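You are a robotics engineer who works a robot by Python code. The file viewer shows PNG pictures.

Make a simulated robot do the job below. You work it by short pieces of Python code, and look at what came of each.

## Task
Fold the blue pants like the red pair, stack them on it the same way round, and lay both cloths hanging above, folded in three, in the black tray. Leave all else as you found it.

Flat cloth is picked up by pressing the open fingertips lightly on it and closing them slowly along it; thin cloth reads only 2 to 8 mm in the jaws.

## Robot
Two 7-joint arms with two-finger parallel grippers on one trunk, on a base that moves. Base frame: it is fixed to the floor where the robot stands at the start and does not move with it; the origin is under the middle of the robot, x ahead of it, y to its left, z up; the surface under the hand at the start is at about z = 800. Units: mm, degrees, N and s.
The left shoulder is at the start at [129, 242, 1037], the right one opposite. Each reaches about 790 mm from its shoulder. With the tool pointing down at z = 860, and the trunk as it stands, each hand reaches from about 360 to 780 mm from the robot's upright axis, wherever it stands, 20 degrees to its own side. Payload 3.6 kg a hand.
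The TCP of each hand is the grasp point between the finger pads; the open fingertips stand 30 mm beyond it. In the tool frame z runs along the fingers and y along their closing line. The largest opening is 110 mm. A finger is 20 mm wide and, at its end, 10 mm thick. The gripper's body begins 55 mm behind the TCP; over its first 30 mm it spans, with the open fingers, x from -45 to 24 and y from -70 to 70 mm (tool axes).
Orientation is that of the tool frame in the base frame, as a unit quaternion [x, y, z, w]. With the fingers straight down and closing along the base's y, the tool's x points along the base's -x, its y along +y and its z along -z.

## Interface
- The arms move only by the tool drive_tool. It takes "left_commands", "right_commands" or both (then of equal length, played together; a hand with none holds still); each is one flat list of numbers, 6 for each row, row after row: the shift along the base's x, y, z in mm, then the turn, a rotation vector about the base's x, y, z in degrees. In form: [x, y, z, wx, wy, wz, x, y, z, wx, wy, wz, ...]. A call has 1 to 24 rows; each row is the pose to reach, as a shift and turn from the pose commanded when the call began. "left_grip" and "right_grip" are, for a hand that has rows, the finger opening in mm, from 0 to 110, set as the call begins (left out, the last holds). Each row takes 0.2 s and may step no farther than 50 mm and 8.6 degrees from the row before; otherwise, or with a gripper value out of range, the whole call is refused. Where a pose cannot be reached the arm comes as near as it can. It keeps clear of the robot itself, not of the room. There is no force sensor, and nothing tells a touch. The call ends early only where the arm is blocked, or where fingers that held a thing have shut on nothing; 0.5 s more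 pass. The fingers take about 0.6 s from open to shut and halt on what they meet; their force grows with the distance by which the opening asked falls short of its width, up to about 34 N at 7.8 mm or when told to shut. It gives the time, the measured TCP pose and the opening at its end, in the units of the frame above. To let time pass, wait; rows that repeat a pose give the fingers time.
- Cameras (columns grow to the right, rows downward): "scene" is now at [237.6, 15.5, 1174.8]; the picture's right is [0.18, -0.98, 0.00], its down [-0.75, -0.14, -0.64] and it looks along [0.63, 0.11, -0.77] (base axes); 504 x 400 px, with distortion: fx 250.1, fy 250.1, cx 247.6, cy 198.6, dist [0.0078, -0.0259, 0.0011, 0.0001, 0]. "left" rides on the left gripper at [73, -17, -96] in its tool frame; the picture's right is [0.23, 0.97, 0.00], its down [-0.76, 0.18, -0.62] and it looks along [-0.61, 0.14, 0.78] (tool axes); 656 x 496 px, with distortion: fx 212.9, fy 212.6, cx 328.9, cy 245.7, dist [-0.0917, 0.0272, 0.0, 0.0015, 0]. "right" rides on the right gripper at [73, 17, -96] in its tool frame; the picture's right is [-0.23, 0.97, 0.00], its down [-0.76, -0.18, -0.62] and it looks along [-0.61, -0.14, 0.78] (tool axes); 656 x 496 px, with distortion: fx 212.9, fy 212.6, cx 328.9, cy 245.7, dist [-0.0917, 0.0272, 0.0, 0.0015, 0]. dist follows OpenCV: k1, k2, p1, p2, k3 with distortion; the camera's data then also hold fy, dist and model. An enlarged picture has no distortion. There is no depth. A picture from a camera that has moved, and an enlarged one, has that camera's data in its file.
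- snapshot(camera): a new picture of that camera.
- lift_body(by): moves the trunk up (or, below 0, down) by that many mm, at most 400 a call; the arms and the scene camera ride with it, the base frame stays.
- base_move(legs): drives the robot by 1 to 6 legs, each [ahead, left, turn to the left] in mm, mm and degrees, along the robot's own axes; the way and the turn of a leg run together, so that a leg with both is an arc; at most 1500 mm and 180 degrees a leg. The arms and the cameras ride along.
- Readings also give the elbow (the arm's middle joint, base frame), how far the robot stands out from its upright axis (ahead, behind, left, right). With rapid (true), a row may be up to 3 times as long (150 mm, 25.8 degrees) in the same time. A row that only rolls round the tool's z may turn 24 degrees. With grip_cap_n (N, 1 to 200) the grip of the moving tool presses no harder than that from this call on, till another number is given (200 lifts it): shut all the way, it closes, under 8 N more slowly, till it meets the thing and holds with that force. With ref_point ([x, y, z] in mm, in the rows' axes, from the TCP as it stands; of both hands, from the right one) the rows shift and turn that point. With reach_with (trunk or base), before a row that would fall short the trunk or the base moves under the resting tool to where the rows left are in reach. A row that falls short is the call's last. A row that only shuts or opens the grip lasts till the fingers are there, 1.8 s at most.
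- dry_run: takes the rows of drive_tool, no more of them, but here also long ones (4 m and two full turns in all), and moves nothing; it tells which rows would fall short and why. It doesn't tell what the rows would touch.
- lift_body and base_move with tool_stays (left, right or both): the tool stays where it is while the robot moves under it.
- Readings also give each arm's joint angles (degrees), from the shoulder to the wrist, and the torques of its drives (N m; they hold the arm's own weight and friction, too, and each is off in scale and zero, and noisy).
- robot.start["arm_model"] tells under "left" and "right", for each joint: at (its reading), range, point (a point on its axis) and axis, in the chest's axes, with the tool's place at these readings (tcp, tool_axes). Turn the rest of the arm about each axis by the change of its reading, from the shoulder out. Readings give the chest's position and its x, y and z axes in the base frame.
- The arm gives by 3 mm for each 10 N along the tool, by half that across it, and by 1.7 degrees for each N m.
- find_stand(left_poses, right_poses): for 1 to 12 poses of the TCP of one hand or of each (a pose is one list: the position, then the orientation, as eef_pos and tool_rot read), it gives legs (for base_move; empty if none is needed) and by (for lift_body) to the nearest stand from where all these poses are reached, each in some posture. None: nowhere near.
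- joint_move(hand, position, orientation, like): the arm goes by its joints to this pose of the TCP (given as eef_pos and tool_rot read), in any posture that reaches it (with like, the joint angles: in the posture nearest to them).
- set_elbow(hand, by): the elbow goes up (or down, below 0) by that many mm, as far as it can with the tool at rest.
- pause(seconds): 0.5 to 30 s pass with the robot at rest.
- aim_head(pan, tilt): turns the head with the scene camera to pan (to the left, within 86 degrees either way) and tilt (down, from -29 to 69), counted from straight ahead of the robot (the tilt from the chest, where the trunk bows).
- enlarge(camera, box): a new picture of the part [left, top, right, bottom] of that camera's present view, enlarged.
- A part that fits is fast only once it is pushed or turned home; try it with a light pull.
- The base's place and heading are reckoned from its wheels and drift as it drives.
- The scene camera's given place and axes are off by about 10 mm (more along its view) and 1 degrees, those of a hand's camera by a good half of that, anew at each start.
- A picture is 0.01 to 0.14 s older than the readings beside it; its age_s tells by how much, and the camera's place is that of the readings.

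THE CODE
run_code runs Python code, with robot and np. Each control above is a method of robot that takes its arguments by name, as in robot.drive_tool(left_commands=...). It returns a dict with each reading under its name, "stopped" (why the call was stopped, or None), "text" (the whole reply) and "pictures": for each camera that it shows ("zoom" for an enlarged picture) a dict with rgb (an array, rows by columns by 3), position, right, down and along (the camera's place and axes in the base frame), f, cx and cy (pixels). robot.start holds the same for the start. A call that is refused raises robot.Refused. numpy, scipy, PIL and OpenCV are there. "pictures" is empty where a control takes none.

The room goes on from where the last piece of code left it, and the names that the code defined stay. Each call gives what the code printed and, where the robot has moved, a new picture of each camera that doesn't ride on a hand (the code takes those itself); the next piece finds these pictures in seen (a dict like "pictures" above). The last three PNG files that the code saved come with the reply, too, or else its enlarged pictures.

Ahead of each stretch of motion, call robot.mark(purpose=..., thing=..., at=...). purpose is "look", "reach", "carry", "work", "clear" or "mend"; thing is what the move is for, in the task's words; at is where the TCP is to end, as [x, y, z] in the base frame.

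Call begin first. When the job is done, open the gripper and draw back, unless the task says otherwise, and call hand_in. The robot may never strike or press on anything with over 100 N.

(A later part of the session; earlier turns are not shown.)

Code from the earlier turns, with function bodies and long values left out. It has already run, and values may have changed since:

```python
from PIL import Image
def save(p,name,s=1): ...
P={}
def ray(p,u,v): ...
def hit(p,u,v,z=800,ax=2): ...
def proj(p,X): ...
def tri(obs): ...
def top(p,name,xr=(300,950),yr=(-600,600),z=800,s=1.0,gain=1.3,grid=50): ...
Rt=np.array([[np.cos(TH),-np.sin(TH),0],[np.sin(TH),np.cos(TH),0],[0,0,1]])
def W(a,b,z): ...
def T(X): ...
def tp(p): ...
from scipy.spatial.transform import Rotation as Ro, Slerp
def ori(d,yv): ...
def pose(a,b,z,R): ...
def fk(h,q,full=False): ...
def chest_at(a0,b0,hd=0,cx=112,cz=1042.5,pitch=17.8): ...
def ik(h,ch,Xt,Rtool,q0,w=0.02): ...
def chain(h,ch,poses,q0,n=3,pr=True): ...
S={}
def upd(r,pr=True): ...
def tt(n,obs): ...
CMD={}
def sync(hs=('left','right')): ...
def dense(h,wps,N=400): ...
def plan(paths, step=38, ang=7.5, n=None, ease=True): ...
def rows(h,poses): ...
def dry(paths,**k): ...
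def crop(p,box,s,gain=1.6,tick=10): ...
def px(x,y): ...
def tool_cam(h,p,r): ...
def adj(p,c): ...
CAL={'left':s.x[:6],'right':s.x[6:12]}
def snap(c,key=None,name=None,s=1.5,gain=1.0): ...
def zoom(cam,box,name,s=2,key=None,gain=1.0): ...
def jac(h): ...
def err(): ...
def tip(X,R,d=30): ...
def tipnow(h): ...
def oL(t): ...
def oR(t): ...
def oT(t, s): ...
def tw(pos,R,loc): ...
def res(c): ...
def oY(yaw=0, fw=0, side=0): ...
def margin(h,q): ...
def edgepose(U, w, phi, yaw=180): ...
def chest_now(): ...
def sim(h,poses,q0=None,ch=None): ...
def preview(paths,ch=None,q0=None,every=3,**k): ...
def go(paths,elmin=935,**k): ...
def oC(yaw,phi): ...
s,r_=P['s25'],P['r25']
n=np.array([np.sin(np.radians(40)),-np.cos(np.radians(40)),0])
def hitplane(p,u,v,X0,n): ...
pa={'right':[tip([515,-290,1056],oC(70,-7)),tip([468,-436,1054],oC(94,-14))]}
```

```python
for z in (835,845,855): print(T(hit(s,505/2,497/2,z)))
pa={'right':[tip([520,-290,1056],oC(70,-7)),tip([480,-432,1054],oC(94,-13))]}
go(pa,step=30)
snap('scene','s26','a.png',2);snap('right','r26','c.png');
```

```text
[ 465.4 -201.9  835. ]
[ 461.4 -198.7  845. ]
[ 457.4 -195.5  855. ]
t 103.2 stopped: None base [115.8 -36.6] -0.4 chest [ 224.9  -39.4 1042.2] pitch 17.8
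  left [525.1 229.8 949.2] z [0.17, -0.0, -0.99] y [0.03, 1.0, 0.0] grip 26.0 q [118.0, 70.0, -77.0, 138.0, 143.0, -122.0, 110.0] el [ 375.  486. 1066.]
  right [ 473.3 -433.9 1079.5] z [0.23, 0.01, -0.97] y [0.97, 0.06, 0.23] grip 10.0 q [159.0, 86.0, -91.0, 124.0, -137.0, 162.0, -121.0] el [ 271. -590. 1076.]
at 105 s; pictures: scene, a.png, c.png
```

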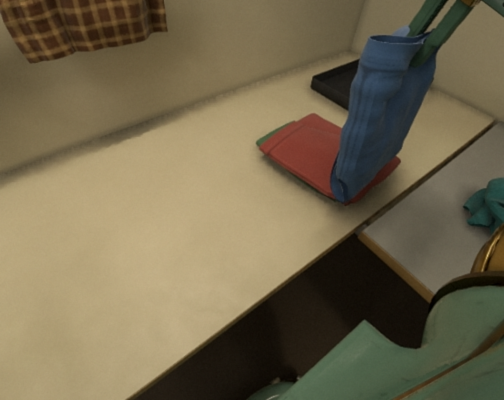

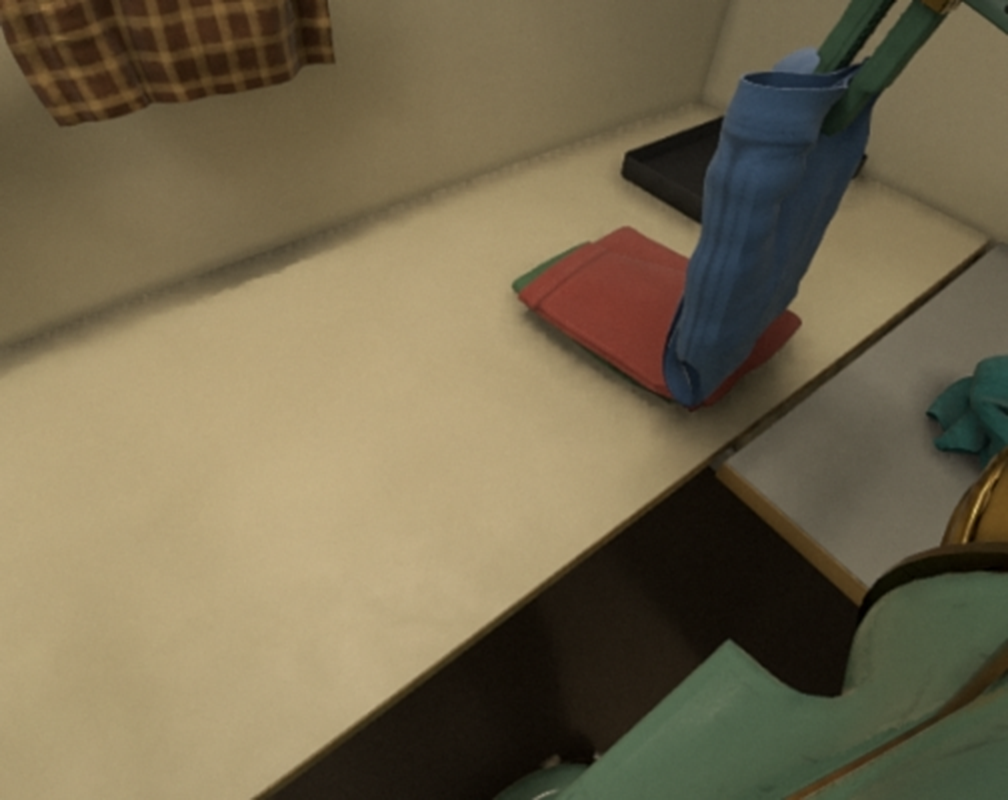

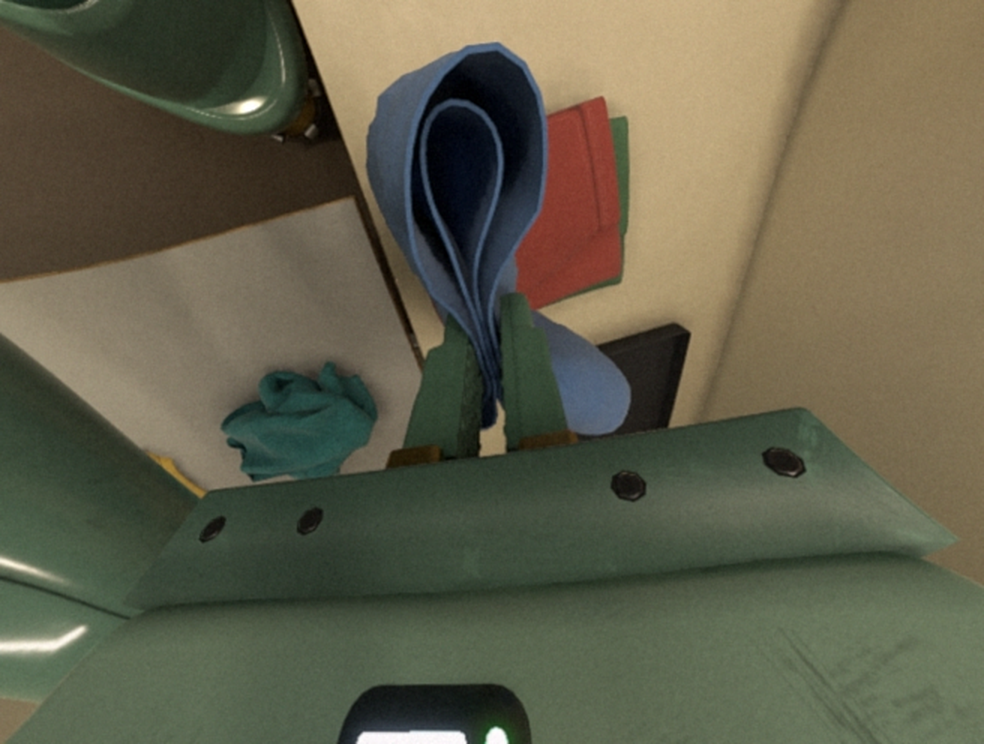

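```python
s=P['s26']
zoom('scene',[310,130,420,220],'a.png',key='zs26',gain=1.9)
for z in (850,862,875): print(z,T(hit(s,690/2,405/2,z)),T(hit(s,752/2,350/2,z)))
tt('red waist centre',[(s,519/2,296/2),(P['r26'],603/1.5,98/1.5),(P['r25'],721/1.5,209/1.5)])
tt('green waist centre',[(s,513/2,286/2),(P['r26'],627/1.5,117/1.5),(P['r25'],752/1.5,180/1.5)])
tt('red far right',[(s,629/2,226/2),(P['r26'],618/1.5,277/1.5),(P['r25'],846/1.5,264/1.5)])
tt('side table corner',[(s,718/2,462/2),(P['r26'],353/1.5,197/1.5)])
tt('tray far left rim',[(s,624/2,155/2),(P['r26'],690/1.5,333/1.5)])
```

```text
850 [ 439.3 -371.7  850. ] [ 449.5 -467.   850. ]
862 [ 435.2 -361.5  862. ] [ 445.1 -453.2  862. ]
875 [ 430.8 -350.4  875. ] [ 440.3 -438.3  875. ]
red waist centre [ 659.3 -358.8  817.6] [3.1 1.6 2.3]
green waist centre [ 697.6 -378.5  798.1] [4.3 3.1 2. ]
red far right [ 691.7 -554.5  813. ] [6.3 2.8 3.7]
side table corner [ 402.1 -400.3  782.1] [0.9 0.9]
tray far left rim [ 815.1 -667.8  828.1] [3.3 3.3]
at 105 s; pictures: a.png
```

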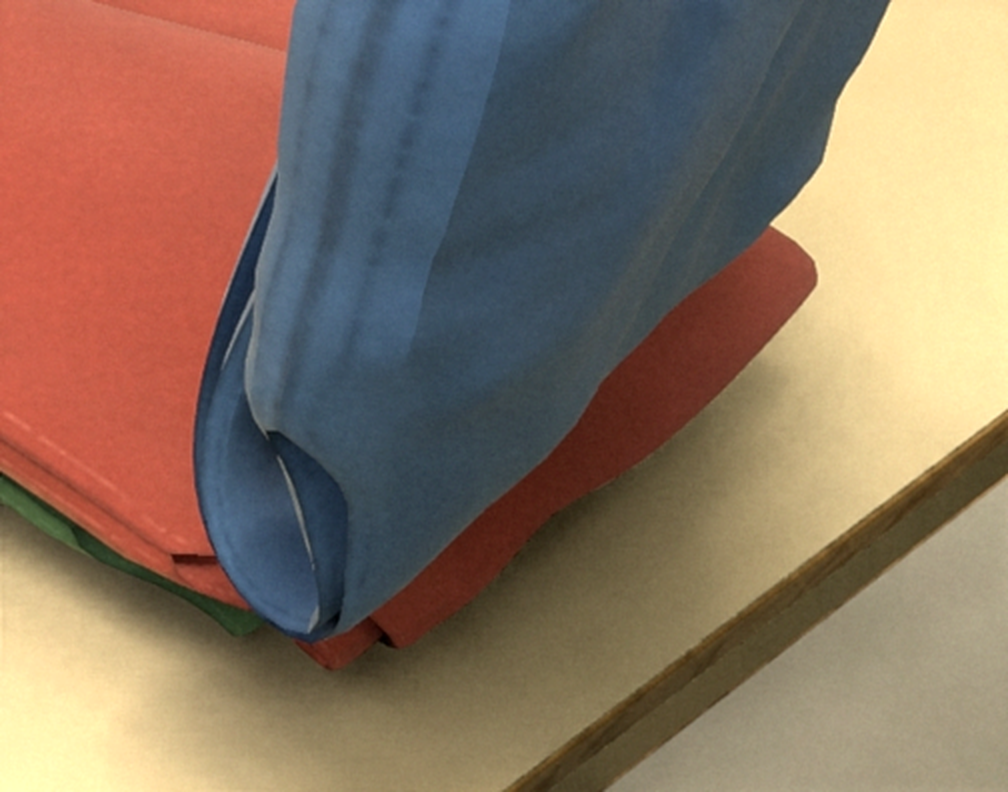

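```python
zs,zr=adj(P['z_red'],CAL['scene']),adj(P['z_red_r'],CAL['right'])
tt('red crotch',[(zs,228,280),(zr,388,196)]);tt('red near right',[(zs,461,186),(zr,50,252)]);tt('red hem',[(zs,374,140),(zr,202,333)])
tt('red waist centre',[(P['s22'],817/2,452/2),(s,519/2,296/2),(P['r26'],603/1.5,98/1.5)])
print('table edge scene',[T(hit(s,u/2,v/2,800)) for u,v in [(258,797),(712,457),(990,240)]])
print('table edge right',[T(hit(P['r26'],u/1.5,v/1.5,795)) for u,v in [(292,0),(358,180),(425,365)]])
print('wall right',[T(hit(P['r26'],u/1.5,v/1.5,795)) for u,v in [(835,20),(750,225),(712,375)]])
A=top(tp(s),None,xr=(380,760),yr=(-640,-280),z=826,s=1.5,grid=25)
B=top(tp(P['r26']),None,xr=(380,760),yr=(-640,-280),z=821,s=1.5,grid=25)
C=top(tp(P['s25']),None,xr=(380,760),yr=(-640,-280),z=826,s=1.5,grid=25)
D=top(tp(zs),None,xr=(380,760),yr=(-640,-280),z=826,s=1.5,grid=25)
Image.fromarray(np.vstack([np.hstack([A,B]),np.hstack([C,D])])).save('a.png')
```

```text
red crotch [ 520.5 -390.2  811.3] [0.8 0.8]
red near right [ 481.6 -588.4  809. ] [0.9 0.9]
red hem [ 566.  -592.   806.6] [0.2 0.2]
red waist centre [ 657.4 -358.8  819.7] [1.4 1.8 2.2]
table edge scene [array([404.5,  21.2, 800. ]), array([ 405.9, -385.6,  800. ]), array([ 410.1, -971. ,  800. ])]
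table edge right [array([ 412. , -263.4,  795. ]), array([ 413.6, -386.2,  795. ]), array([ 415.8, -618.8,  795. ])]
wall right [array([ 933.3, -333. ,  795. ]), array([ 917.2, -529.5,  795. ]), array([ 938.2, -821.7,  795. ])]
at 105 s; pictures: a.png
```

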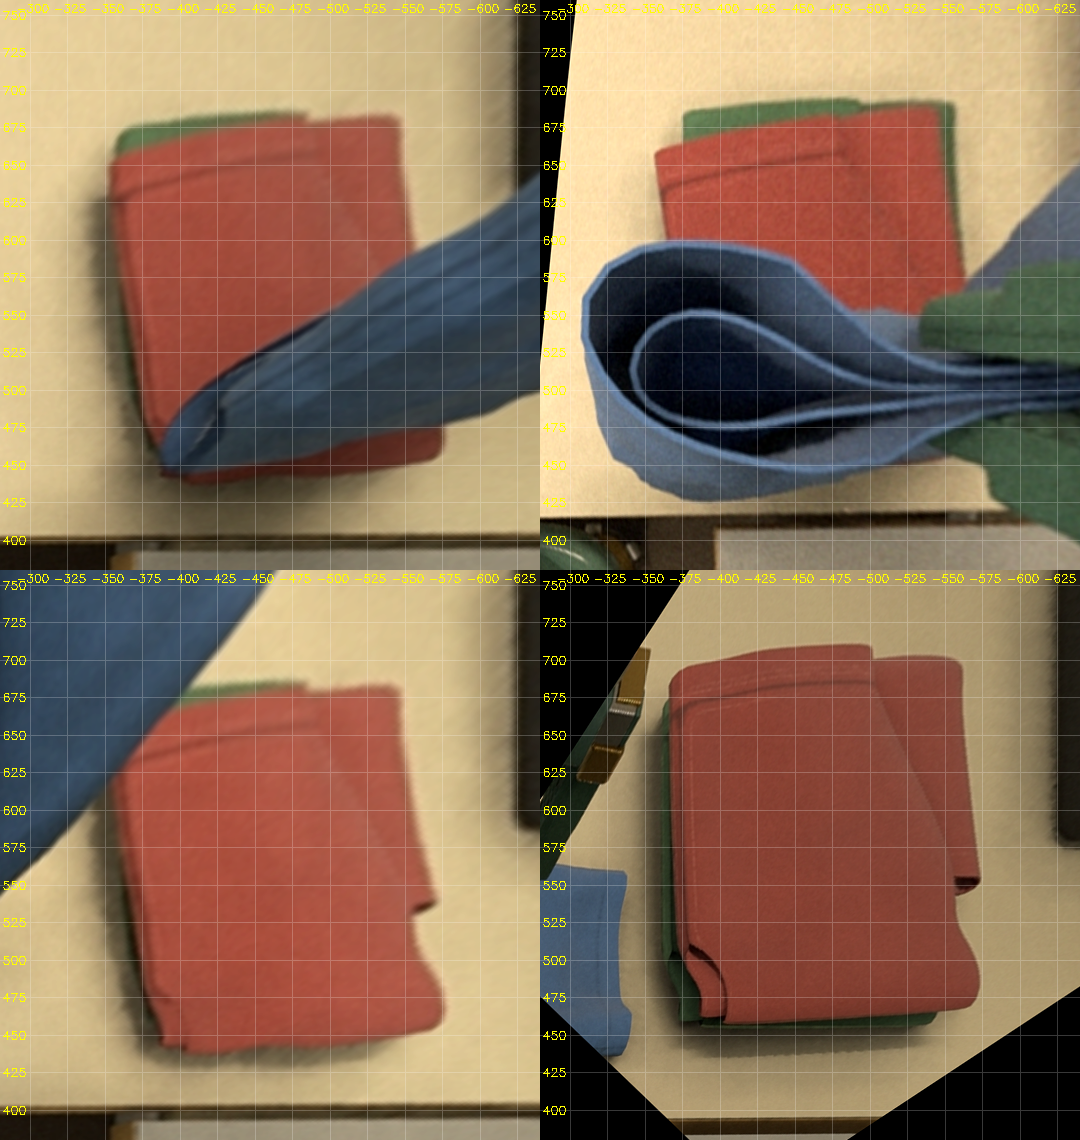

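```python
pa={'right':[tip([500,-458,1032],oC(95,-10)),tip([522,-460,1006],oC(95,-5)),tip([575,-453,972],oC(95,8))]}
preview(pa,step=18)
go(pa,step=18)
snap('scene','s27','a.png',2);snap('right','r27','c.png')
top(tp(P['s27']),'b.png',xr=(380,760),yr=(-640,-280),z=835,s=2,grid=25);
```

```text
right 3 [ 495. -458. 1061.] err 0 [ 165.   86. -104.  119. -138.  158. -126.] el [ 271. -591. 1074.] wr [ 462. -461. 1249.]
  right 6 [ 529. -460. 1028.] err 0 [ 156.   81. -107.  113. -132.  149. -121.] el [ 295. -586. 1087.] wr [ 521. -461. 1218.]
  right 9 [ 571. -454. 1005.] err 0 [ 148.   71. -109.  103. -128.  145. -121.] el [ 342. -569. 1109.] wr [ 593. -452. 1193.]
  right 10 [ 579. -453. 1002.] err 0 [ 146.   69. -110.  100. -128.  145. -121.] el [ 351. -565. 1113.] wr [ 606. -450. 1190.]
t 107.7 stopped: None base [115.8 -36.6] -0.4 chest [ 224.9  -39.1 1042.2] pitch 17.8
  left [525.2 229.9 949.2] z [0.17, -0.0, -0.99] y [0.03, 1.0, 0.0] grip 26.0 q [118.0, 70.0, -77.0, 138.0, 143.0, -122.0, 110.0] el [ 375.  486. 1066.]
  right [ 579.4 -453.6  998.8] z [-0.12, -0.02, -0.99] y [0.99, 0.08, -0.12] grip 9.8 q [140.0, 71.0, -102.0, 101.0, -134.0, 148.0, -123.0] el [ 351. -567. 1100.]
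at 108 s; pictures: scene, a.png, c.png, b.png
```

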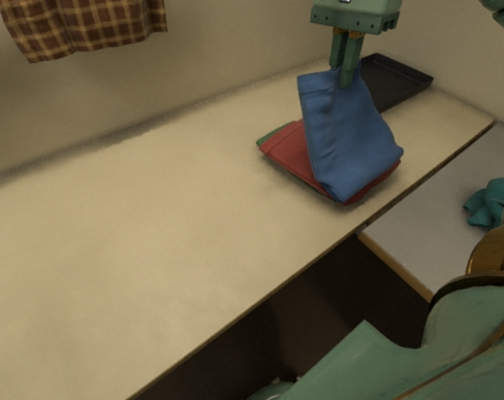

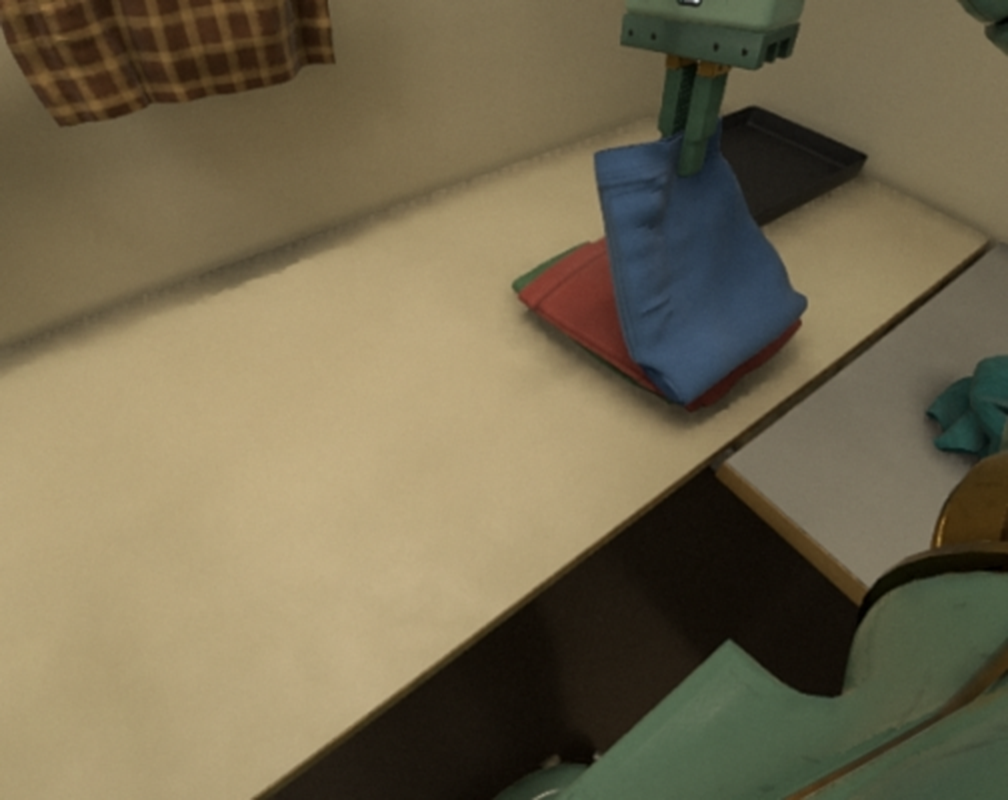

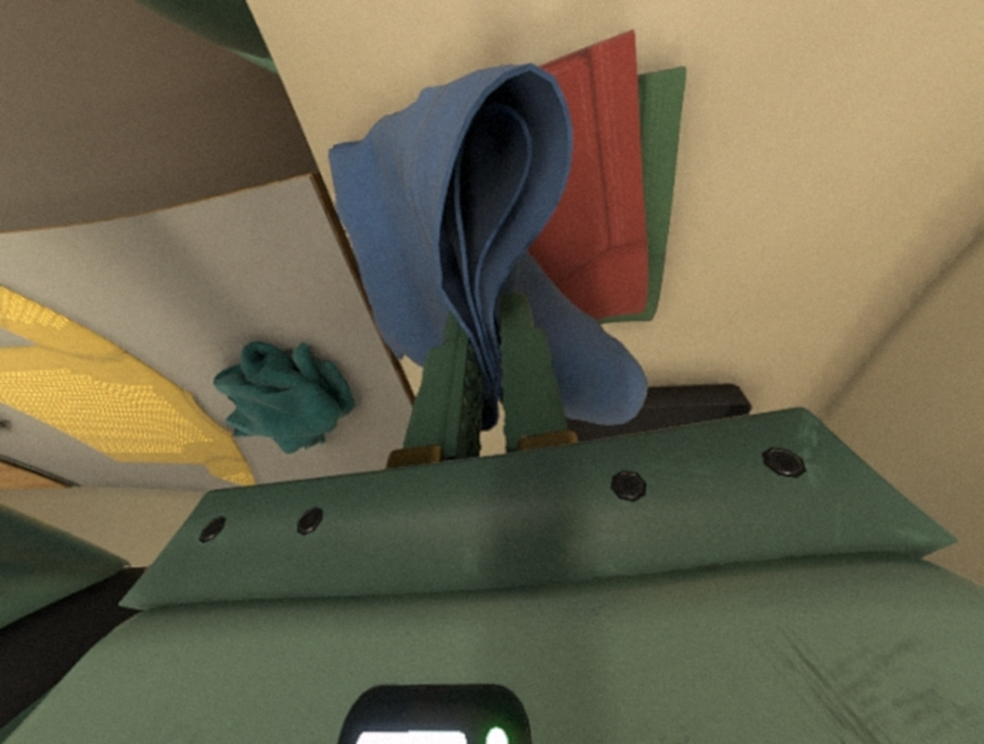

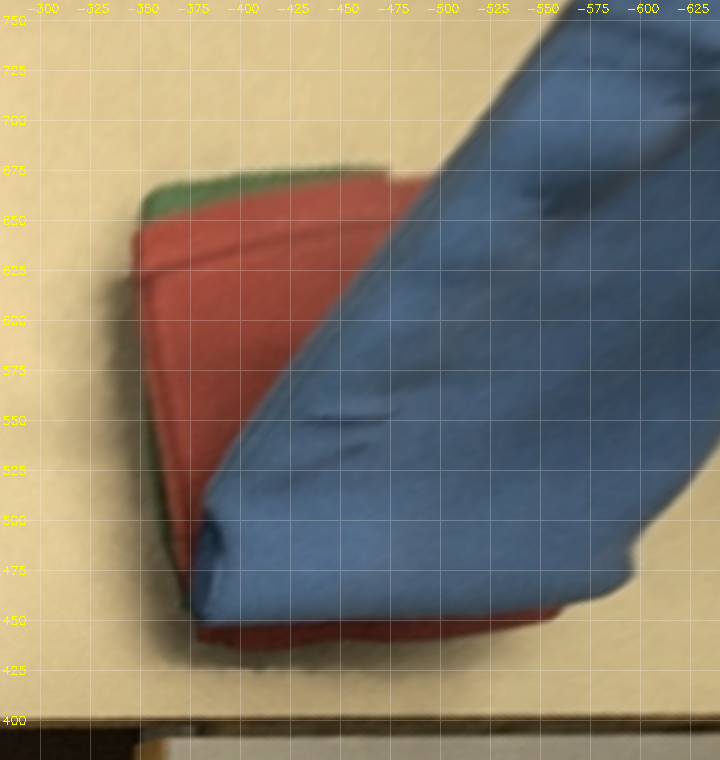

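```python
pa={'right':[tip([612,-449,925],oC(95,20)),tip([633,-445,878],oC(95,29)),tip([640,-443,842],oC(95,33))]}
preview(pa,step=20)
go(pa,step=20);err()
snap('scene','s28','a.png',2);snap('right','r28','c.png')
top(tp(P['s28']),'b.png',xr=(380,760),yr=(-640,-280),z=845,s=2,grid=25);
```

```text
right 3 [ 613. -449.  966.] err 0 [ 134.   61. -106.   88. -132.  149. -128.] el [ 400. -542. 1106.] wr [ 669. -444. 1147.]
  right 6 [ 644. -445.  915.] err 0 [ 126.   51. -111.   74. -130.  148. -134.] el [ 450. -508. 1094.] wr [ 730. -437. 1084.]
  right 9 [ 656. -442.  867.] err 0 [ 119.   45. -113.   64. -129.  147. -138.] el [ 478. -484. 1071.] wr [ 759. -433. 1026.]
t 110.1 stopped: None base [115.8 -36.6] -0.4 chest [ 224.7  -38.8 1042.2] pitch 17.8
  left [525.  230.2 949.2] z [0.17, -0.0, -0.99] y [0.03, 1.0, 0.0] grip 26.0 q [118.0, 70.0, -77.0, 138.0, 143.0, -122.0, 110.0] el [ 375.  486. 1066.]
  right [ 656.8 -441.8  866.3] z [-0.53, -0.05, -0.85] y [0.84, 0.07, -0.53] grip 9.8 q [120.0, 45.0, -116.0, 65.0, -124.0, 143.0, -134.0] el [ 476. -484. 1077.]
left meas-cmd [ 0.2  0.1 -0.3] tq [7.36, -1.54, 5.07, -2.59, -0.11, -0.03, -0.01] Jz [0.28, -0.01, 0.25, -0.09, -0.03, -0.01, -0.0]
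right meas-cmd [ 0.5 -0.2 -0.9] tq [13.31, -2.15, 5.18, -1.57, 0.08, -0.16, -0.01] Jz [0.42, -0.03, 0.18, -0.05, 0.02, 0.06, 0.0]
at 111 s; pictures: scene, a.png, c.png, b.png
```

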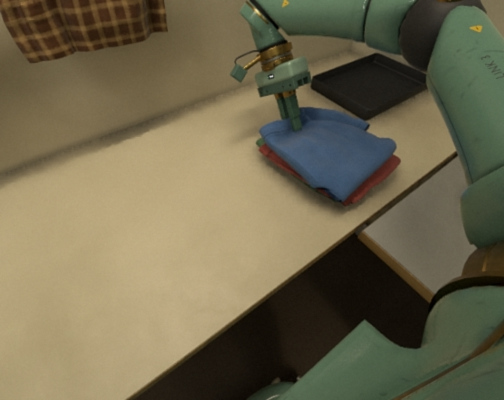

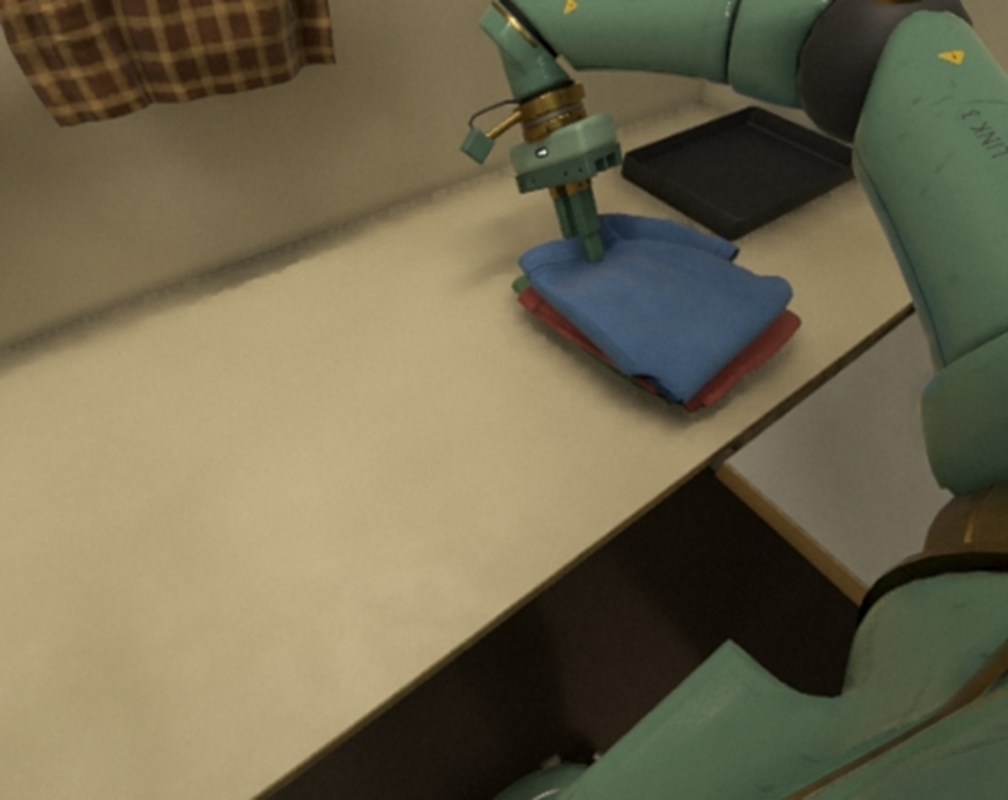

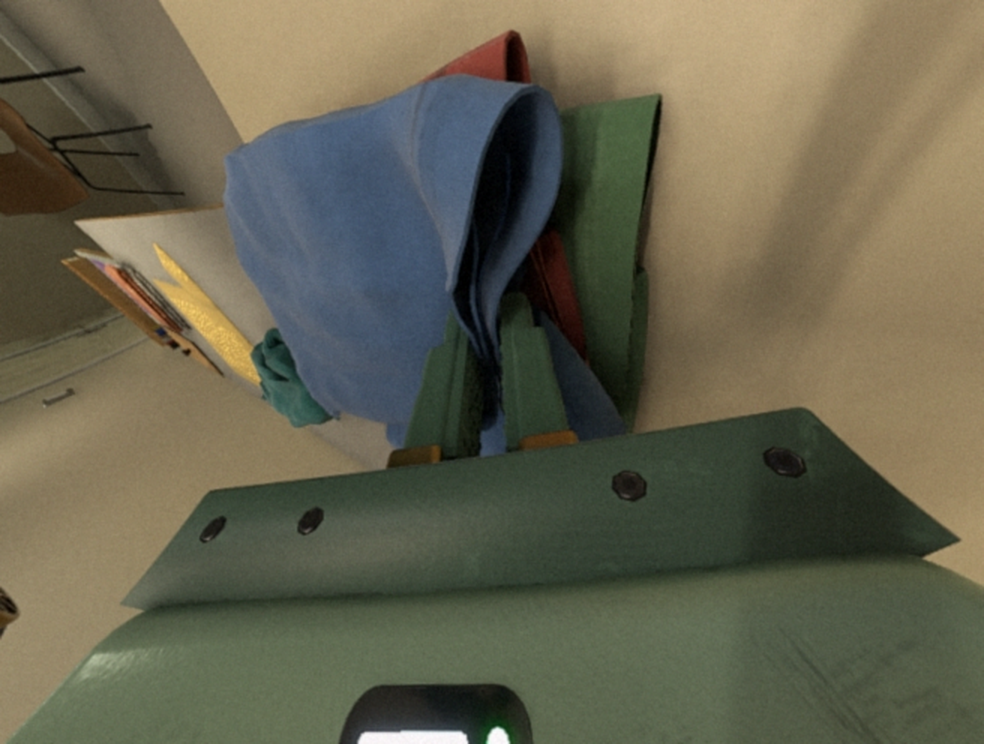

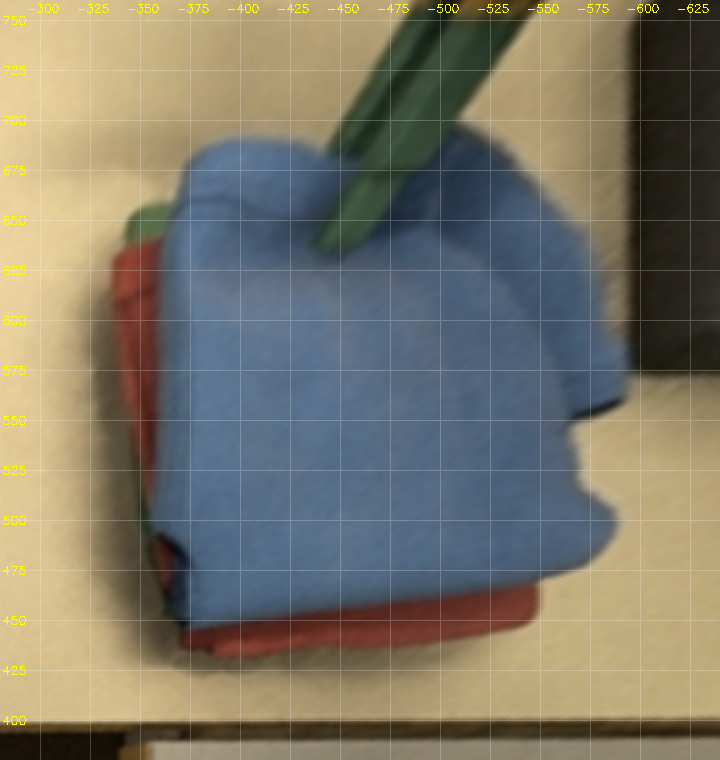

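```python
go({'right':[tip([640,-435,839],oC(95,33))]},n=2,check=False,pr=False)
robot.mark(purpose='clear',thing='folded blue pants',at=list(W(700,-425,950)))
pa={'right':[tip([646,-435,844],oC(95,33)),tip([672,-433,862],oC(95,29)),tip([692,-430,890],oC(95,20)),tip([692,-425,925],oC(95,10))]}
go(pa,step=13,grip={'right':36})
snap('scene','s29');snap('right','r29','c.png');zoom('scene',[245,95,415,225],'a.png',gain=1.7,key='zs29');
```

```text
t 114.3 stopped: None base [115.8 -36.6] -0.4 chest [ 224.8  -39.1 1042.1] pitch 17.8
  left [525.  229.9 949.3] z [0.17, -0.0, -0.99] y [0.03, 1.0, 0.0] grip 26.0 q [118.0, 70.0, -77.0, 138.0, 143.0, -122.0, 110.0] el [ 375.  486. 1066.]
  right [ 696.6 -425.4  952.5] z [-0.16, -0.02, -0.99] y [0.98, 0.08, -0.16] grip 36.0 q [128.0, 50.0, -103.0, 74.0, -124.0, 132.0, -120.0] el [ 450. -504. 1106.]
at 114 s; pictures: scene, c.png, a.png
```

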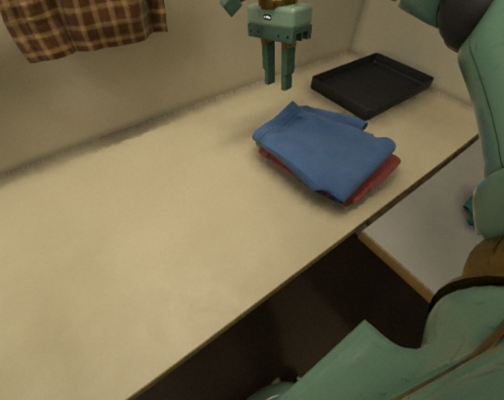

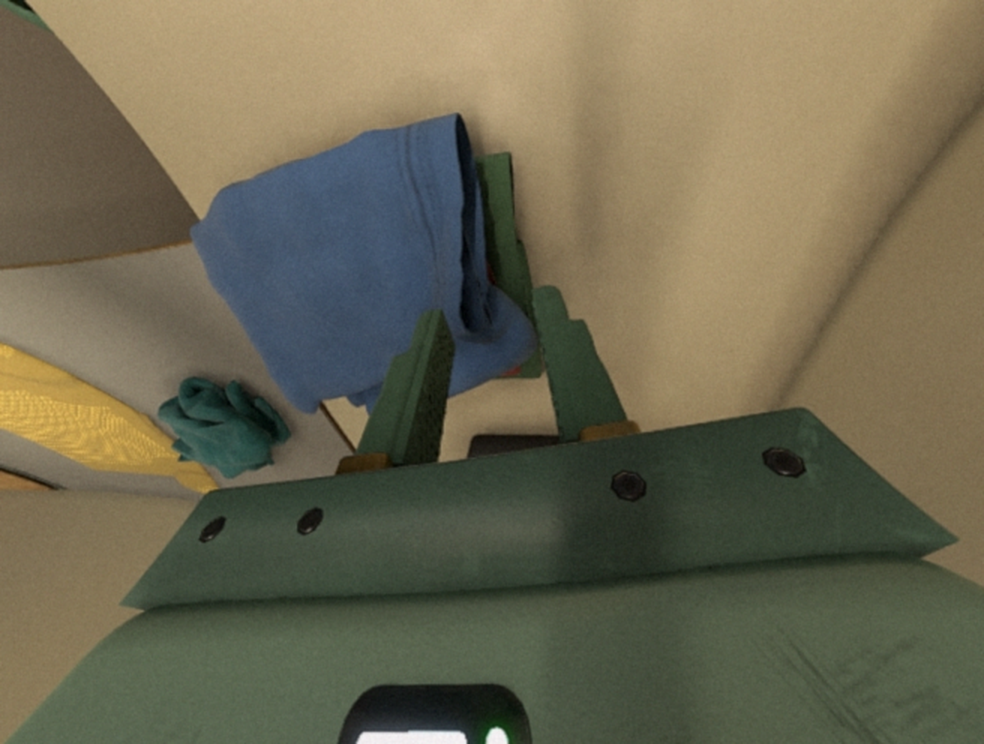

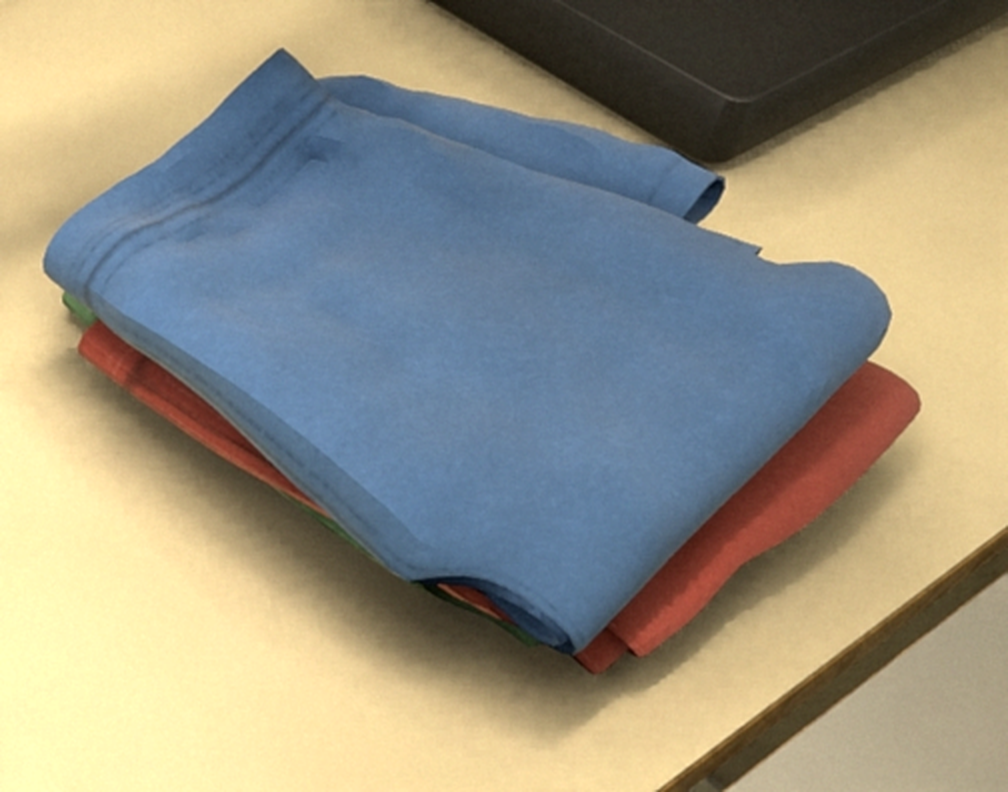

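```python
robot.mark(purpose='look',thing='cloths hanging above',at=S['right_eef_pos'])
upd(robot.aim_head(pan=0,tilt=28),False)
snap('scene','s30','a.png',2)
c=lambda k:adj(P[k],CAL['scene'])
tt('or BR',[(c('scene0'),429/2,75/2),(c('z_or'),838/2,717/2),(c('z_rail2'),399/2,524/2),(c('s1'),419/2,190/2),(P['l7'].copy(),926/1.5,369/1.5),(P['l16'],198/1.5,379/1.5),(P['l14'],224/1.5,430/1.5)][:4]+[(P['l16'],198/1.5,379/1.5),(P['l14'],224/1.5,430/1.5)])
tt('or BL',[(c('scene0'),217/2,67/2),(c('z_or'),232/2,684/2),(c('z_rail2'),150/2,491/2),(c('s1'),175/2,180/2),(P['l7'],926/1.5,369/1.5)])
tt('br BL',[(c('scene0'),514/2,64/2),(c('z_br'),80/2,687/2),(c('z_rail2'),511/2,518/2),(c('s1'),516/2,177/2),(P['s24'],62/2,124/2)])
tt('br BR',[(c('z_br'),698/2,705/2),(P['s19'],733/2,174/2),(P['s24'],297/2,76/2)])
tt('br back BR',[(P['s24'],335/2,62/2),(P['l16'],186/1.5,349/1.5)])
tt('or back BR',[(c('scene0'),447/2,32/2),(c('z_or'),902/2,606/2),(c('z_rail2'),427/2,472/2),(c('s1'),440/2,142/2)])
tt('post R front top',[(c('z_br'),935/2,94/2),(c('z_rail2'),980/2,251/2)])
tt('post L front top',[(c('z_or'),51/2,66/2),(c('z_rail2'),80/2,230/2)])
```

```text
or BR [ 827.2   45.2 1002.9] [3.2 1.7 1.5 3.2 2.  1.8]
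or BL [ 837.8  270.6 1005.8] [2.3 4.8 1.  1.5 1.7]
br BL [867.2 -46.2 999.1] [1.  3.  2.6 1.8 4.3]
br BR [ 659.2 -192.1 1074. ] [10.5  2.  11. ]
br back BR [ 975.8 -307.4 1000.5] [38.4 38.4]
or back BR [ 884.5   27.9 1024.5] [0.3 1.3 0.9 1.5]
post R front top [ 841.6 -344.  1232.9] [1.5 1.5]
post L front top [ 842.7  328.  1236.7] [0.7 0.7]
at 116 s; pictures: scene, a.png
```

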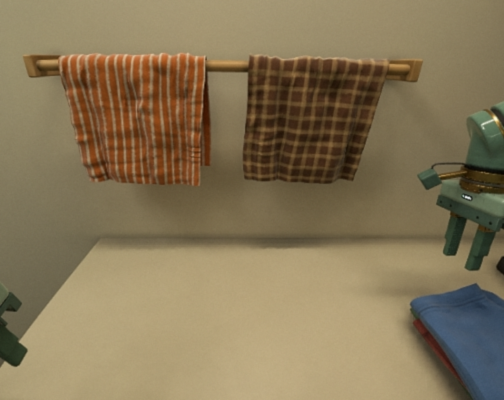

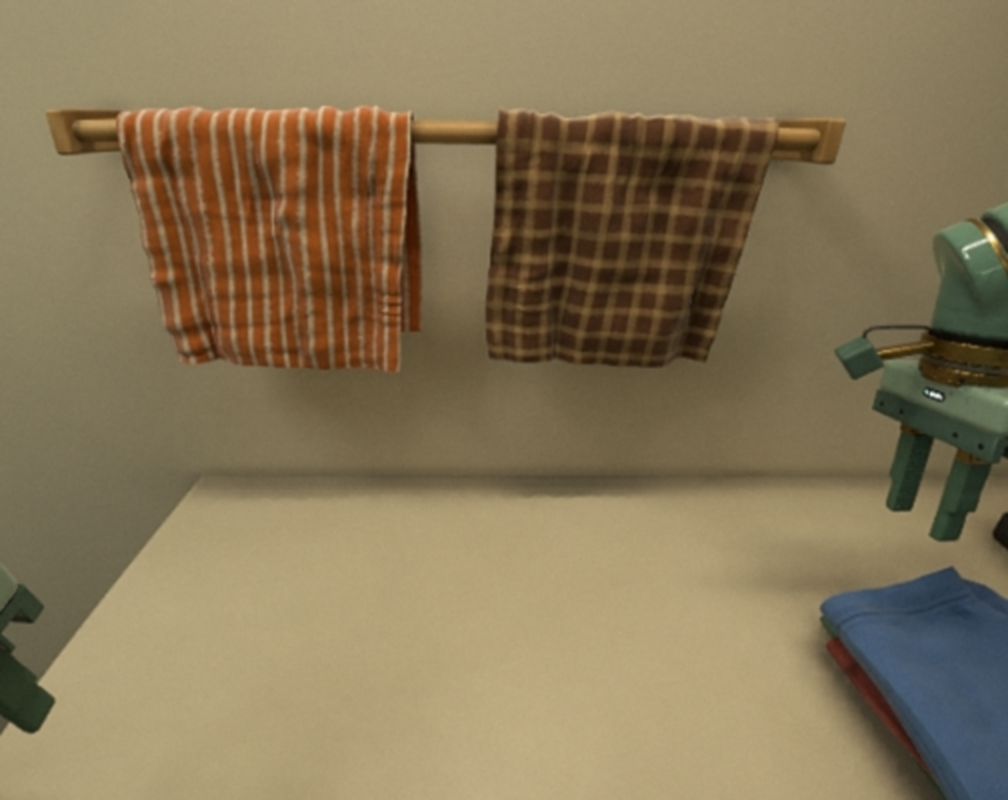

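```python
tt('br BR',[(c('z_br'),698/2,705/2),(P['s19'],733/2,174/2),(P['s24'],335/2,62/2),(P['s30'],708/2,361/2),(P['l16'],178/1.5,287/1.5)])
tt('br BL',[(c('z_br'),80/2,687/2),(P['s19'],494/2,170/2),(P['s24'],62/2,124/2),(P['s30'],489/2,359/2),(P['l16'],179/1.5,364/1.5)])
def oF(t,sg=1,s=0):
    # fingers pitched ahead by t from straight down; s: lean to the left (degrees) before the pitch
    return Ro.from_rotvec(Rt@np.array([0,-np.radians(t),0]))*Ro.from_rotvec(Rt@np.array([np.radians(s),0,0]))*ori([0,0,-1],[sg,0,0])
def seq(bg,bl,sg,s):
    return [tip([790,bg,975],oF(115,sg,s)),tip([868,bg,1028],oF(120,sg,s)),tip([760,bg,1200],oF(115,sg,s)),tip([650,bl,1460],oF(110,sg,s)),tip([805,bl,1240],oF(90,sg,s)),tip([640,bl,1060],oF(45,sg,s)),tip([505,bl,925],oF(5,sg,s)),tip([620,bl,815],oF(-25,sg,s)),tip([785,bl,801],oF(10,sg,s)),tip([650,bl,925],oF(15,sg,s)),tip([525,bl,815],oF(35,sg,s))]
def chain2(h,ch,poses,q0,step=35):
    q=np.array(q0,float);prev=poses[0];rep=[];worst=0;elm=1e4
    for X,R in poses[1:]:
        n=int(max(np.linalg.norm(X-prev[0])/step,np.degrees((R*prev[1].inv()).magnitude())/8,1))+1
        sl=Slerp([0,1],Ro.concatenate([prev[1],R]));w=0
        for s_ in np.linspace(0,1,n+1)[1:]:
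            q,e,el=ik(h,ch,prev[0]*(1-s_)+X*s_,sl(s_),q);w=max(w,e)
        rep.append('   %s err %.0f q %s el %s'%(X.round(0),w,q.round(0),el.round(0)));worst=max(worst,w);prev=(X,R)
    return q,worst,rep
ch=chest_at(70,-70);sh=np.array([70-115.8,-70+36.6,0])
for sg in (1,-1):
    q,w,rep=chain2('left',ch,[(CMD['left'][0]+sh,CMD['left'][1]),tip([620,60,950],oF(40,sg,-5))]+seq(-72,-15,sg,-8),S['left_joint angles']);print('left',sg,w);print('\n'.join(rep))
q,w,rep=chain2('right',ch,[(CMD['right'][0]+sh,CMD['right'][1]),tip([680,-330,960],oF(40,1,8))]+seq(-255,-198,1,8),S['right_joint angles']);print('right',w);print('\n'.join(rep))
```

```text
br BR [ 853.3 -280.3 1003.8] [3.1 2.1 1.1 0.4 3.1]
br BL [ 853.4  -46.5 1009.5] [ 5.   5.1  6.   4.4 16.6]
left 1 0.006430461619349188
   [601.  63. 973.] err 0 q [  95.   37.  -58.  131.  105. -133.   35.] el [461. 341. 995.]
   [763. -68. 962.] err 0 q [ 89.  15. -94.  88. -22. -86.  40.] el [492. 225. 937.]
   [ 842.  -68. 1013.] err 0 q [ 97.   8. -96.  65. -28. -73.  49.] el [508. 184. 976.]
   [ 733.  -68. 1187.] err 0 q [111.  18. -81. 101.   7. -87.  19.] el [ 506.  238. 1060.]
   [ 622.  -11. 1450.] err 0 q [141.  19. -60.  94.  53. -92.  -6.] el [ 447.  249. 1214.]
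   [ 775.  -11. 1240.] err 0 q [121.  21. -69.  91.  47. -82.  -3.] el [ 491.  258. 1114.]
   [ 619.  -11. 1081.] err 0 q [ 127.   28.  -76.  115.  108. -113.   30.] el [ 470.  295. 1138.]
   [502. -11. 955.] err 0 q [ 121.   30.  -83.  122.  136. -107.   37.] el [ 477.  303. 1105.]
   [633. -11. 842.] err 0 q [ 103.   15.  -87.   66.  153. -122.    7.] el [ 509.  222. 1015.]
   [780. -11. 830.] err 0 q [102.   8. -82.  50. 109. -95. -21.] el [ 512.  185. 1010.]
   [642. -11. 954.] err 0 q [ 118.   26.  -86.   99.  121. -103.   15.] el [ 488.  282. 1093.]
   [508. -11. 839.] err 0 q [ 108.   27. -101.  141.   82. -110.   60.] el [ 492.  287. 1034.]
left -1 256.39363761639356
   [601.  63. 973.] err 42 q [ 167.   29. -141.  121.  113.  -44.  169.] el [ 364.  308. 1267.]
   [763. -68. 962.] err 113 q [ 43. -14. -25.  88. -82. -20. 169.] el [354.  85. 778.]
   [ 842.  -68. 1013.] err 15 q [ 59. -20. -13.  71. -90. -10. 169.] el [414.  61. 837.]
   [ 733.  -68. 1187.] err 2 q [ 69. -14. -27. 101. -18. -54. 129.] el [450.  81. 871.]
   [ 622.  -11. 1450.] err 0 q [ 115.  -20.   -9.   94.   17. -100.  127.] el [ 486.   61. 1102.]
   [ 775.  -11. 1240.] err 0 q [ 90. -15. -13.  91.  16. -90. 127.] el [495.  84. 974.]
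   [ 619.  -11. 1081.] err 52 q [  69.  -20.  -18.  123.   58. -161.  169.] el [443.  56. 875.]
   [502. -11. 955.] err 135 q [  30.  -20.  -31.  141.   49. -161.  169.] el [288.  51. 761.]
   [633. -11. 842.] err 135 q [ 108.  -20.  144.   10.  -67. -152.  169.] el [ 499.   81. 1013.]
   [780. -11. 830.] err 41 q [107. -18. 117.   5. -82. -97. 132.] el [ 505.  100. 1020.]
   [642. -11. 954.] err 115 q [ 122.  -20.  144.    5.  -78. -142.  162.] el [ 496.   81. 1087.]
   [508. -11. 839.] err 256 q [ 106.  -20.  144.    5.  -81. -139.  156.] el [ 498.   81. 1003.]
right 50.69030998210416
   [ 661. -334.  983.] err 0 q [ 112.   64.  -77.  119. -134.   88.  -61.] el [ 364. -578. 1054.]
   [ 763. -259.  962.] err 41 q [  38.   -9.    3.  102. -130.   17. -156.] el [ 333. -266.  756.]
   [ 842. -259. 1013.] err 0 q [  56.    5.  -12.   81. -115.   -4. -146.] el [ 416. -335.  810.]
   [ 733. -259. 1187.] err 30 q [  64.  -20.   15.  112. -161.   51. -150.] el [ 432. -212.  851.]
   [ 622. -202. 1450.] err 51 q [ 167.   36.  -96.   99. -157.   68.  -33.] el [ 341. -471. 1267.]
   [ 775. -202. 1240.] err 0 q [ 146.   34. -104.   96. -161.   61.  -23.] el [ 422. -462. 1200.]
   [ 619. -202. 1081.] err 0 q [ 152.   42. -104.  121. -121.   83.  -34.] el [ 385. -500. 1206.]
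   [ 502. -202.  955.] err 0 q [ 140.   44. -104.  128.  -96.   89.  -36.] el [ 410. -507. 1162.]
   [ 633. -202.  842.] err 0 q [ 119.   23. -114.   72.  -84.  105.  -80.] el [ 495. -408. 1081.]
   [ 780. -202.  830.] err 0 q [ 115.   17. -111.   58.  -96.   78.  -75.] el [ 505. -379. 1065.]
   [ 642. -202.  954.] err 0 q [ 136.   36. -109.  104. -102.   83.  -49.] el [ 441. -473. 1156.]
   [ 508. -202.  839.] err 27 q [ 112.   42. -103.  141. -156.   98.  -18.] el [ 453. -497. 1048.]
at 116 s; pictures: none, as the robot has not moved
```

```python
for s_ in (-8,-18):
    q,w,rep=chain2('right',ch,[(CMD['right'][0]+sh,CMD['right'][1]),tip([640,-290,970],oF(35,1,s_)),tip([720,-250,985],oF(80,1,s_))]+seq(-255,-198,1,s_),S['right_joint angles']);print('right',s_,w);print('\n'.join(rep))
```

```text
right -8 119.78932833096744
   [ 623. -286.  994.] err 0 q [ 124.   49.  -86.  123. -148.  118.  -56.] el [ 418. -528. 1101.]
   [ 691. -246.  990.] err 32 q [ 159.   15. -144.  123. -161.   82.   19.] el [ 411. -377. 1259.]
   [ 763. -251.  962.] err 120 q [ 145.    2. -144.   98. -161.   95.   22.] el [ 463. -305. 1207.]
   [ 842. -251. 1013.] err 118 q [ 139.    2. -144.   75. -161.   80.   19.] el [ 480. -306. 1178.]
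   [ 733. -251. 1187.] err 107 q [ 167.    7. -144.  101. -161.   87.   17.] el [ 380. -333. 1293.]
   [ 622. -194. 1450.] err 71 q [ 167.   27.  -94.   92. -161.   88.  -40.] el [ 351. -429. 1286.]
   [ 775. -194. 1240.] err 15 q [ 155.   21. -118.   92. -161.   77.  -15.] el [ 413. -399. 1250.]
   [ 619. -194. 1081.] err 0 q [ 159.   28. -112.  116. -122.   94.  -30.] el [ 388. -436. 1255.]
   [ 502. -194.  955.] err 0 q [ 146.   30. -109.  123.  -97.   99.  -35.] el [ 430. -444. 1204.]
   [ 633. -194.  842.] err 0 q [ 123.   11. -123.   67.  -89.  114.  -84.] el [ 505. -349. 1101.]
   [ 780. -194.  830.] err 0 q [ 118.    6. -120.   51. -101.   86.  -72.] el [ 511. -322. 1078.]
   [ 642. -194.  954.] err 0 q [ 142.   24. -116.  100. -105.   92.  -47.] el [ 452. -413. 1193.]
   [ 508. -194.  839.] err 4 q [ 132.   20. -122.  141. -150.  100.    6.] el [ 481. -396. 1149.]
right -18 102.32744137530848
   [ 624. -281.  993.] err 0 q [ 129.   42.  -93.  121. -154.  128.  -56.] el [ 436. -498. 1125.]
   [ 692. -241.  990.] err 16 q [ 156.    8. -144.  120. -161.   94.   19.] el [ 425. -339. 1253.]
   [ 764. -246.  963.] err 102 q [ 142.   -2. -144.   94. -161.  104.   23.] el [ 470. -286. 1193.]
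   [ 843. -246. 1014.] err 101 q [ 136.   -2. -144.   69. -161.   89.   18.] el [ 487. -284. 1161.]
   [ 734. -246. 1188.] err 91 q [ 167.    4. -144.  100. -161.   95.   17.] el [ 380. -315. 1293.]
   [ 623. -189. 1450.] err 56 q [ 167.   22.  -93.   85. -161.   95.  -44.] el [ 356. -400. 1294.]
   [ 776. -189. 1240.] err 30 q [ 155.   13. -120.   85. -161.   89.  -18.] el [ 420. -359. 1255.]
   [ 620. -189. 1080.] err 0 q [ 158.   21. -112.  112. -126.  106.  -33.] el [ 400. -399. 1262.]
   [ 503. -189.  953.] err 0 q [ 144.   23. -108.  120. -103.  110.  -37.] el [ 447. -408. 1205.]
   [ 632. -189.  841.] err 0 q [ 122.    5. -125.   64.  -96.  121.  -88.] el [ 507. -316. 1099.]
   [ 780. -189.  829.] err 0 q [ 116.   -1. -123.   44. -109.   95.  -74.] el [ 511. -283. 1068.]
   [ 643. -189.  953.] err 0 q [ 142.   17. -117.   96. -111.  102.  -49.] el [ 462. -377. 1196.]
   [ 509. -189.  838.] err 0 q [ 133.   11. -123.  136. -144.  106.    7.] el [ 487. -349. 1158.]
at 116 s; pictures: none, as the robot has not moved
```

```python
def sols(h,ch,pose,n=30,seed=0):
    rng=np.random.default_rng(seed);out=[]
    for i in range(n):
        q0=np.r_[rng.uniform(90,130),rng.uniform(20,50),rng.uniform(-100,-60),rng.uniform(70,110),rng.uniform(-150,150),rng.uniform(-120,120),rng.uniform(-150,150)]
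        q,e,el=ik(h,ch,*pose,q0)
        if e<1 and not any(np.abs(q-o[0]).max()<35 for o in out): out.append((q,el))
    return out
for sg in (1,-1):
    sq=seq(-255,-198,sg,0)
    for q0,el in sols('right',ch,sq[0],16):
        if el[2]<930: continue
        q,w,rep=chain2('right',ch,sq,q0);print('right sg',sg,q0.round(0),el.round(0),'worst',round(w))
        if w<15: print('\n'.join(rep))
```

```text
right sg 1 [ 104.   38. -114.  102.  108.   98.    3.] [ 462. -481. 1009.] worst 98
right sg -1 [ 121.   27. -139.  102.  115.  113. -169.] [ 484. -438. 1079.] worst 248
right sg -1 [ 124.   24. -144.  102.   14. -116.   91.] [ 488. -422. 1095.] worst 18
at 116 s; pictures: none, as the robot has not moved
```

```python
for sg in (1,-1):
  for s_ in (0,8):
    sq=seq(-255,-198,sg,s_)
    q0,e,el=ik('right',ch,*sq[0],[95,42,-100,102,-5,-90,-89*sg])
    q,w,rep=chain2('right',ch,sq,q0);print('right sg',sg,s_,round(e),q0.round(0),el.round(0),'worst',round(w))
    if w<40: print('\n'.join(rep))
```

```text
right sg 1 0 0 [ 104.   38. -114.  102.  -12.  -98. -117.] [ 462. -482. 1008.] worst 46
right sg 1 8 0 [ 108.   41. -119.  102.  -21.  -89. -115.] [ 453. -497. 1024.] worst 53
right sg -1 0 0 [ 104.   38. -113.  102.  -12.  -98.   62.] [ 461. -482. 1006.] worst 18
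   [ 842. -255. 1013.] err 0 q [ 109.   29. -114.   81.  -16.  -85.   67.] el [ 486. -441. 1029.]
   [ 733. -255. 1187.] err 0 q [ 133.   44. -107.  115.   13.  -86.   41.] el [ 424. -509. 1131.]
   [ 622. -198. 1450.] err 0 q [164.  31. -91.  98.  62. -83.  10.] el [ 359. -450. 1269.]
   [ 775. -198. 1240.] err 0 q [ 143.   30. -101.   95.   55.  -75.   15.] el [ 435. -442. 1198.]
   [ 619. -198. 1081.] err 0 q [ 153.   36. -105.  119.  110.  -92.   21.] el [ 395. -473. 1222.]
   [ 502. -198.  955.] err 0 q [ 146.   36. -109.  126.  140.  -91.   19.] el [ 416. -475. 1195.]
   [ 633. -198.  842.] err 0 q [ 117.   19. -111.   70.  161. -115.   -6.] el [ 502. -387. 1075.]
   [ 780. -198.  831.] err 0 q [ 113.   14. -107.   55.  122.  -87.  -24.] el [ 509. -359. 1059.]
   [ 642. -198.  954.] err 0 q [ 137.   31. -109.  103.  127.  -91.    5.] el [ 451. -449. 1166.]
   [ 508. -198.  840.] err 18 q [ 137.   23. -127.  141.   83.  -85.   59.] el [ 466. -414. 1166.]
right sg -1 8 0 [ 108.   41. -119.  102.  -21.  -88.   64.] [ 452. -497. 1022.] worst 27
   [ 842. -259. 1013.] err 0 q [ 111.   32. -118.   81.  -25.  -78.   71.] el [ 479. -456. 1040.]
   [ 733. -259. 1187.] err 0 q [ 139.   47. -115.  115.    4.  -73.   44.] el [ 403. -524. 1147.]
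   [ 622. -202. 1450.] err 0 q [167.  36. -96.  99.  61. -68.   5.] el [ 341. -471. 1267.]
   [ 775. -202. 1240.] err 0 q [ 146.   34. -105.   96.   52.  -60.   10.] el [ 420. -462. 1201.]
   [ 619. -202. 1081.] err 0 q [ 157.   41. -110.  121.  107.  -77.   12.] el [ 373. -495. 1223.]
   [ 502. -202.  955.] err 0 q [ 150.   41. -115.  128.  137.  -79.   10.] el [ 394. -498. 1198.]
   [ 633. -202.  842.] err 0 q [ 117.   24. -110.   72.  161. -108.  -11.] el [ 495. -411. 1072.]
   [ 780. -202.  830.] err 0 q [ 113.   18. -106.   58.  125.  -80.  -30.] el [ 505. -382. 1056.]
   [ 642. -202.  954.] err 0 q [ 136.   36. -108.  104.  125.  -83.   -1.] el [ 441. -474. 1156.]
   [ 508. -202.  839.] err 27 q [ 144.   26. -135.  141.   72.  -65.   50.] el [ 446. -432. 1190.]
at 116 s; pictures: none, as the robot has not moved
```

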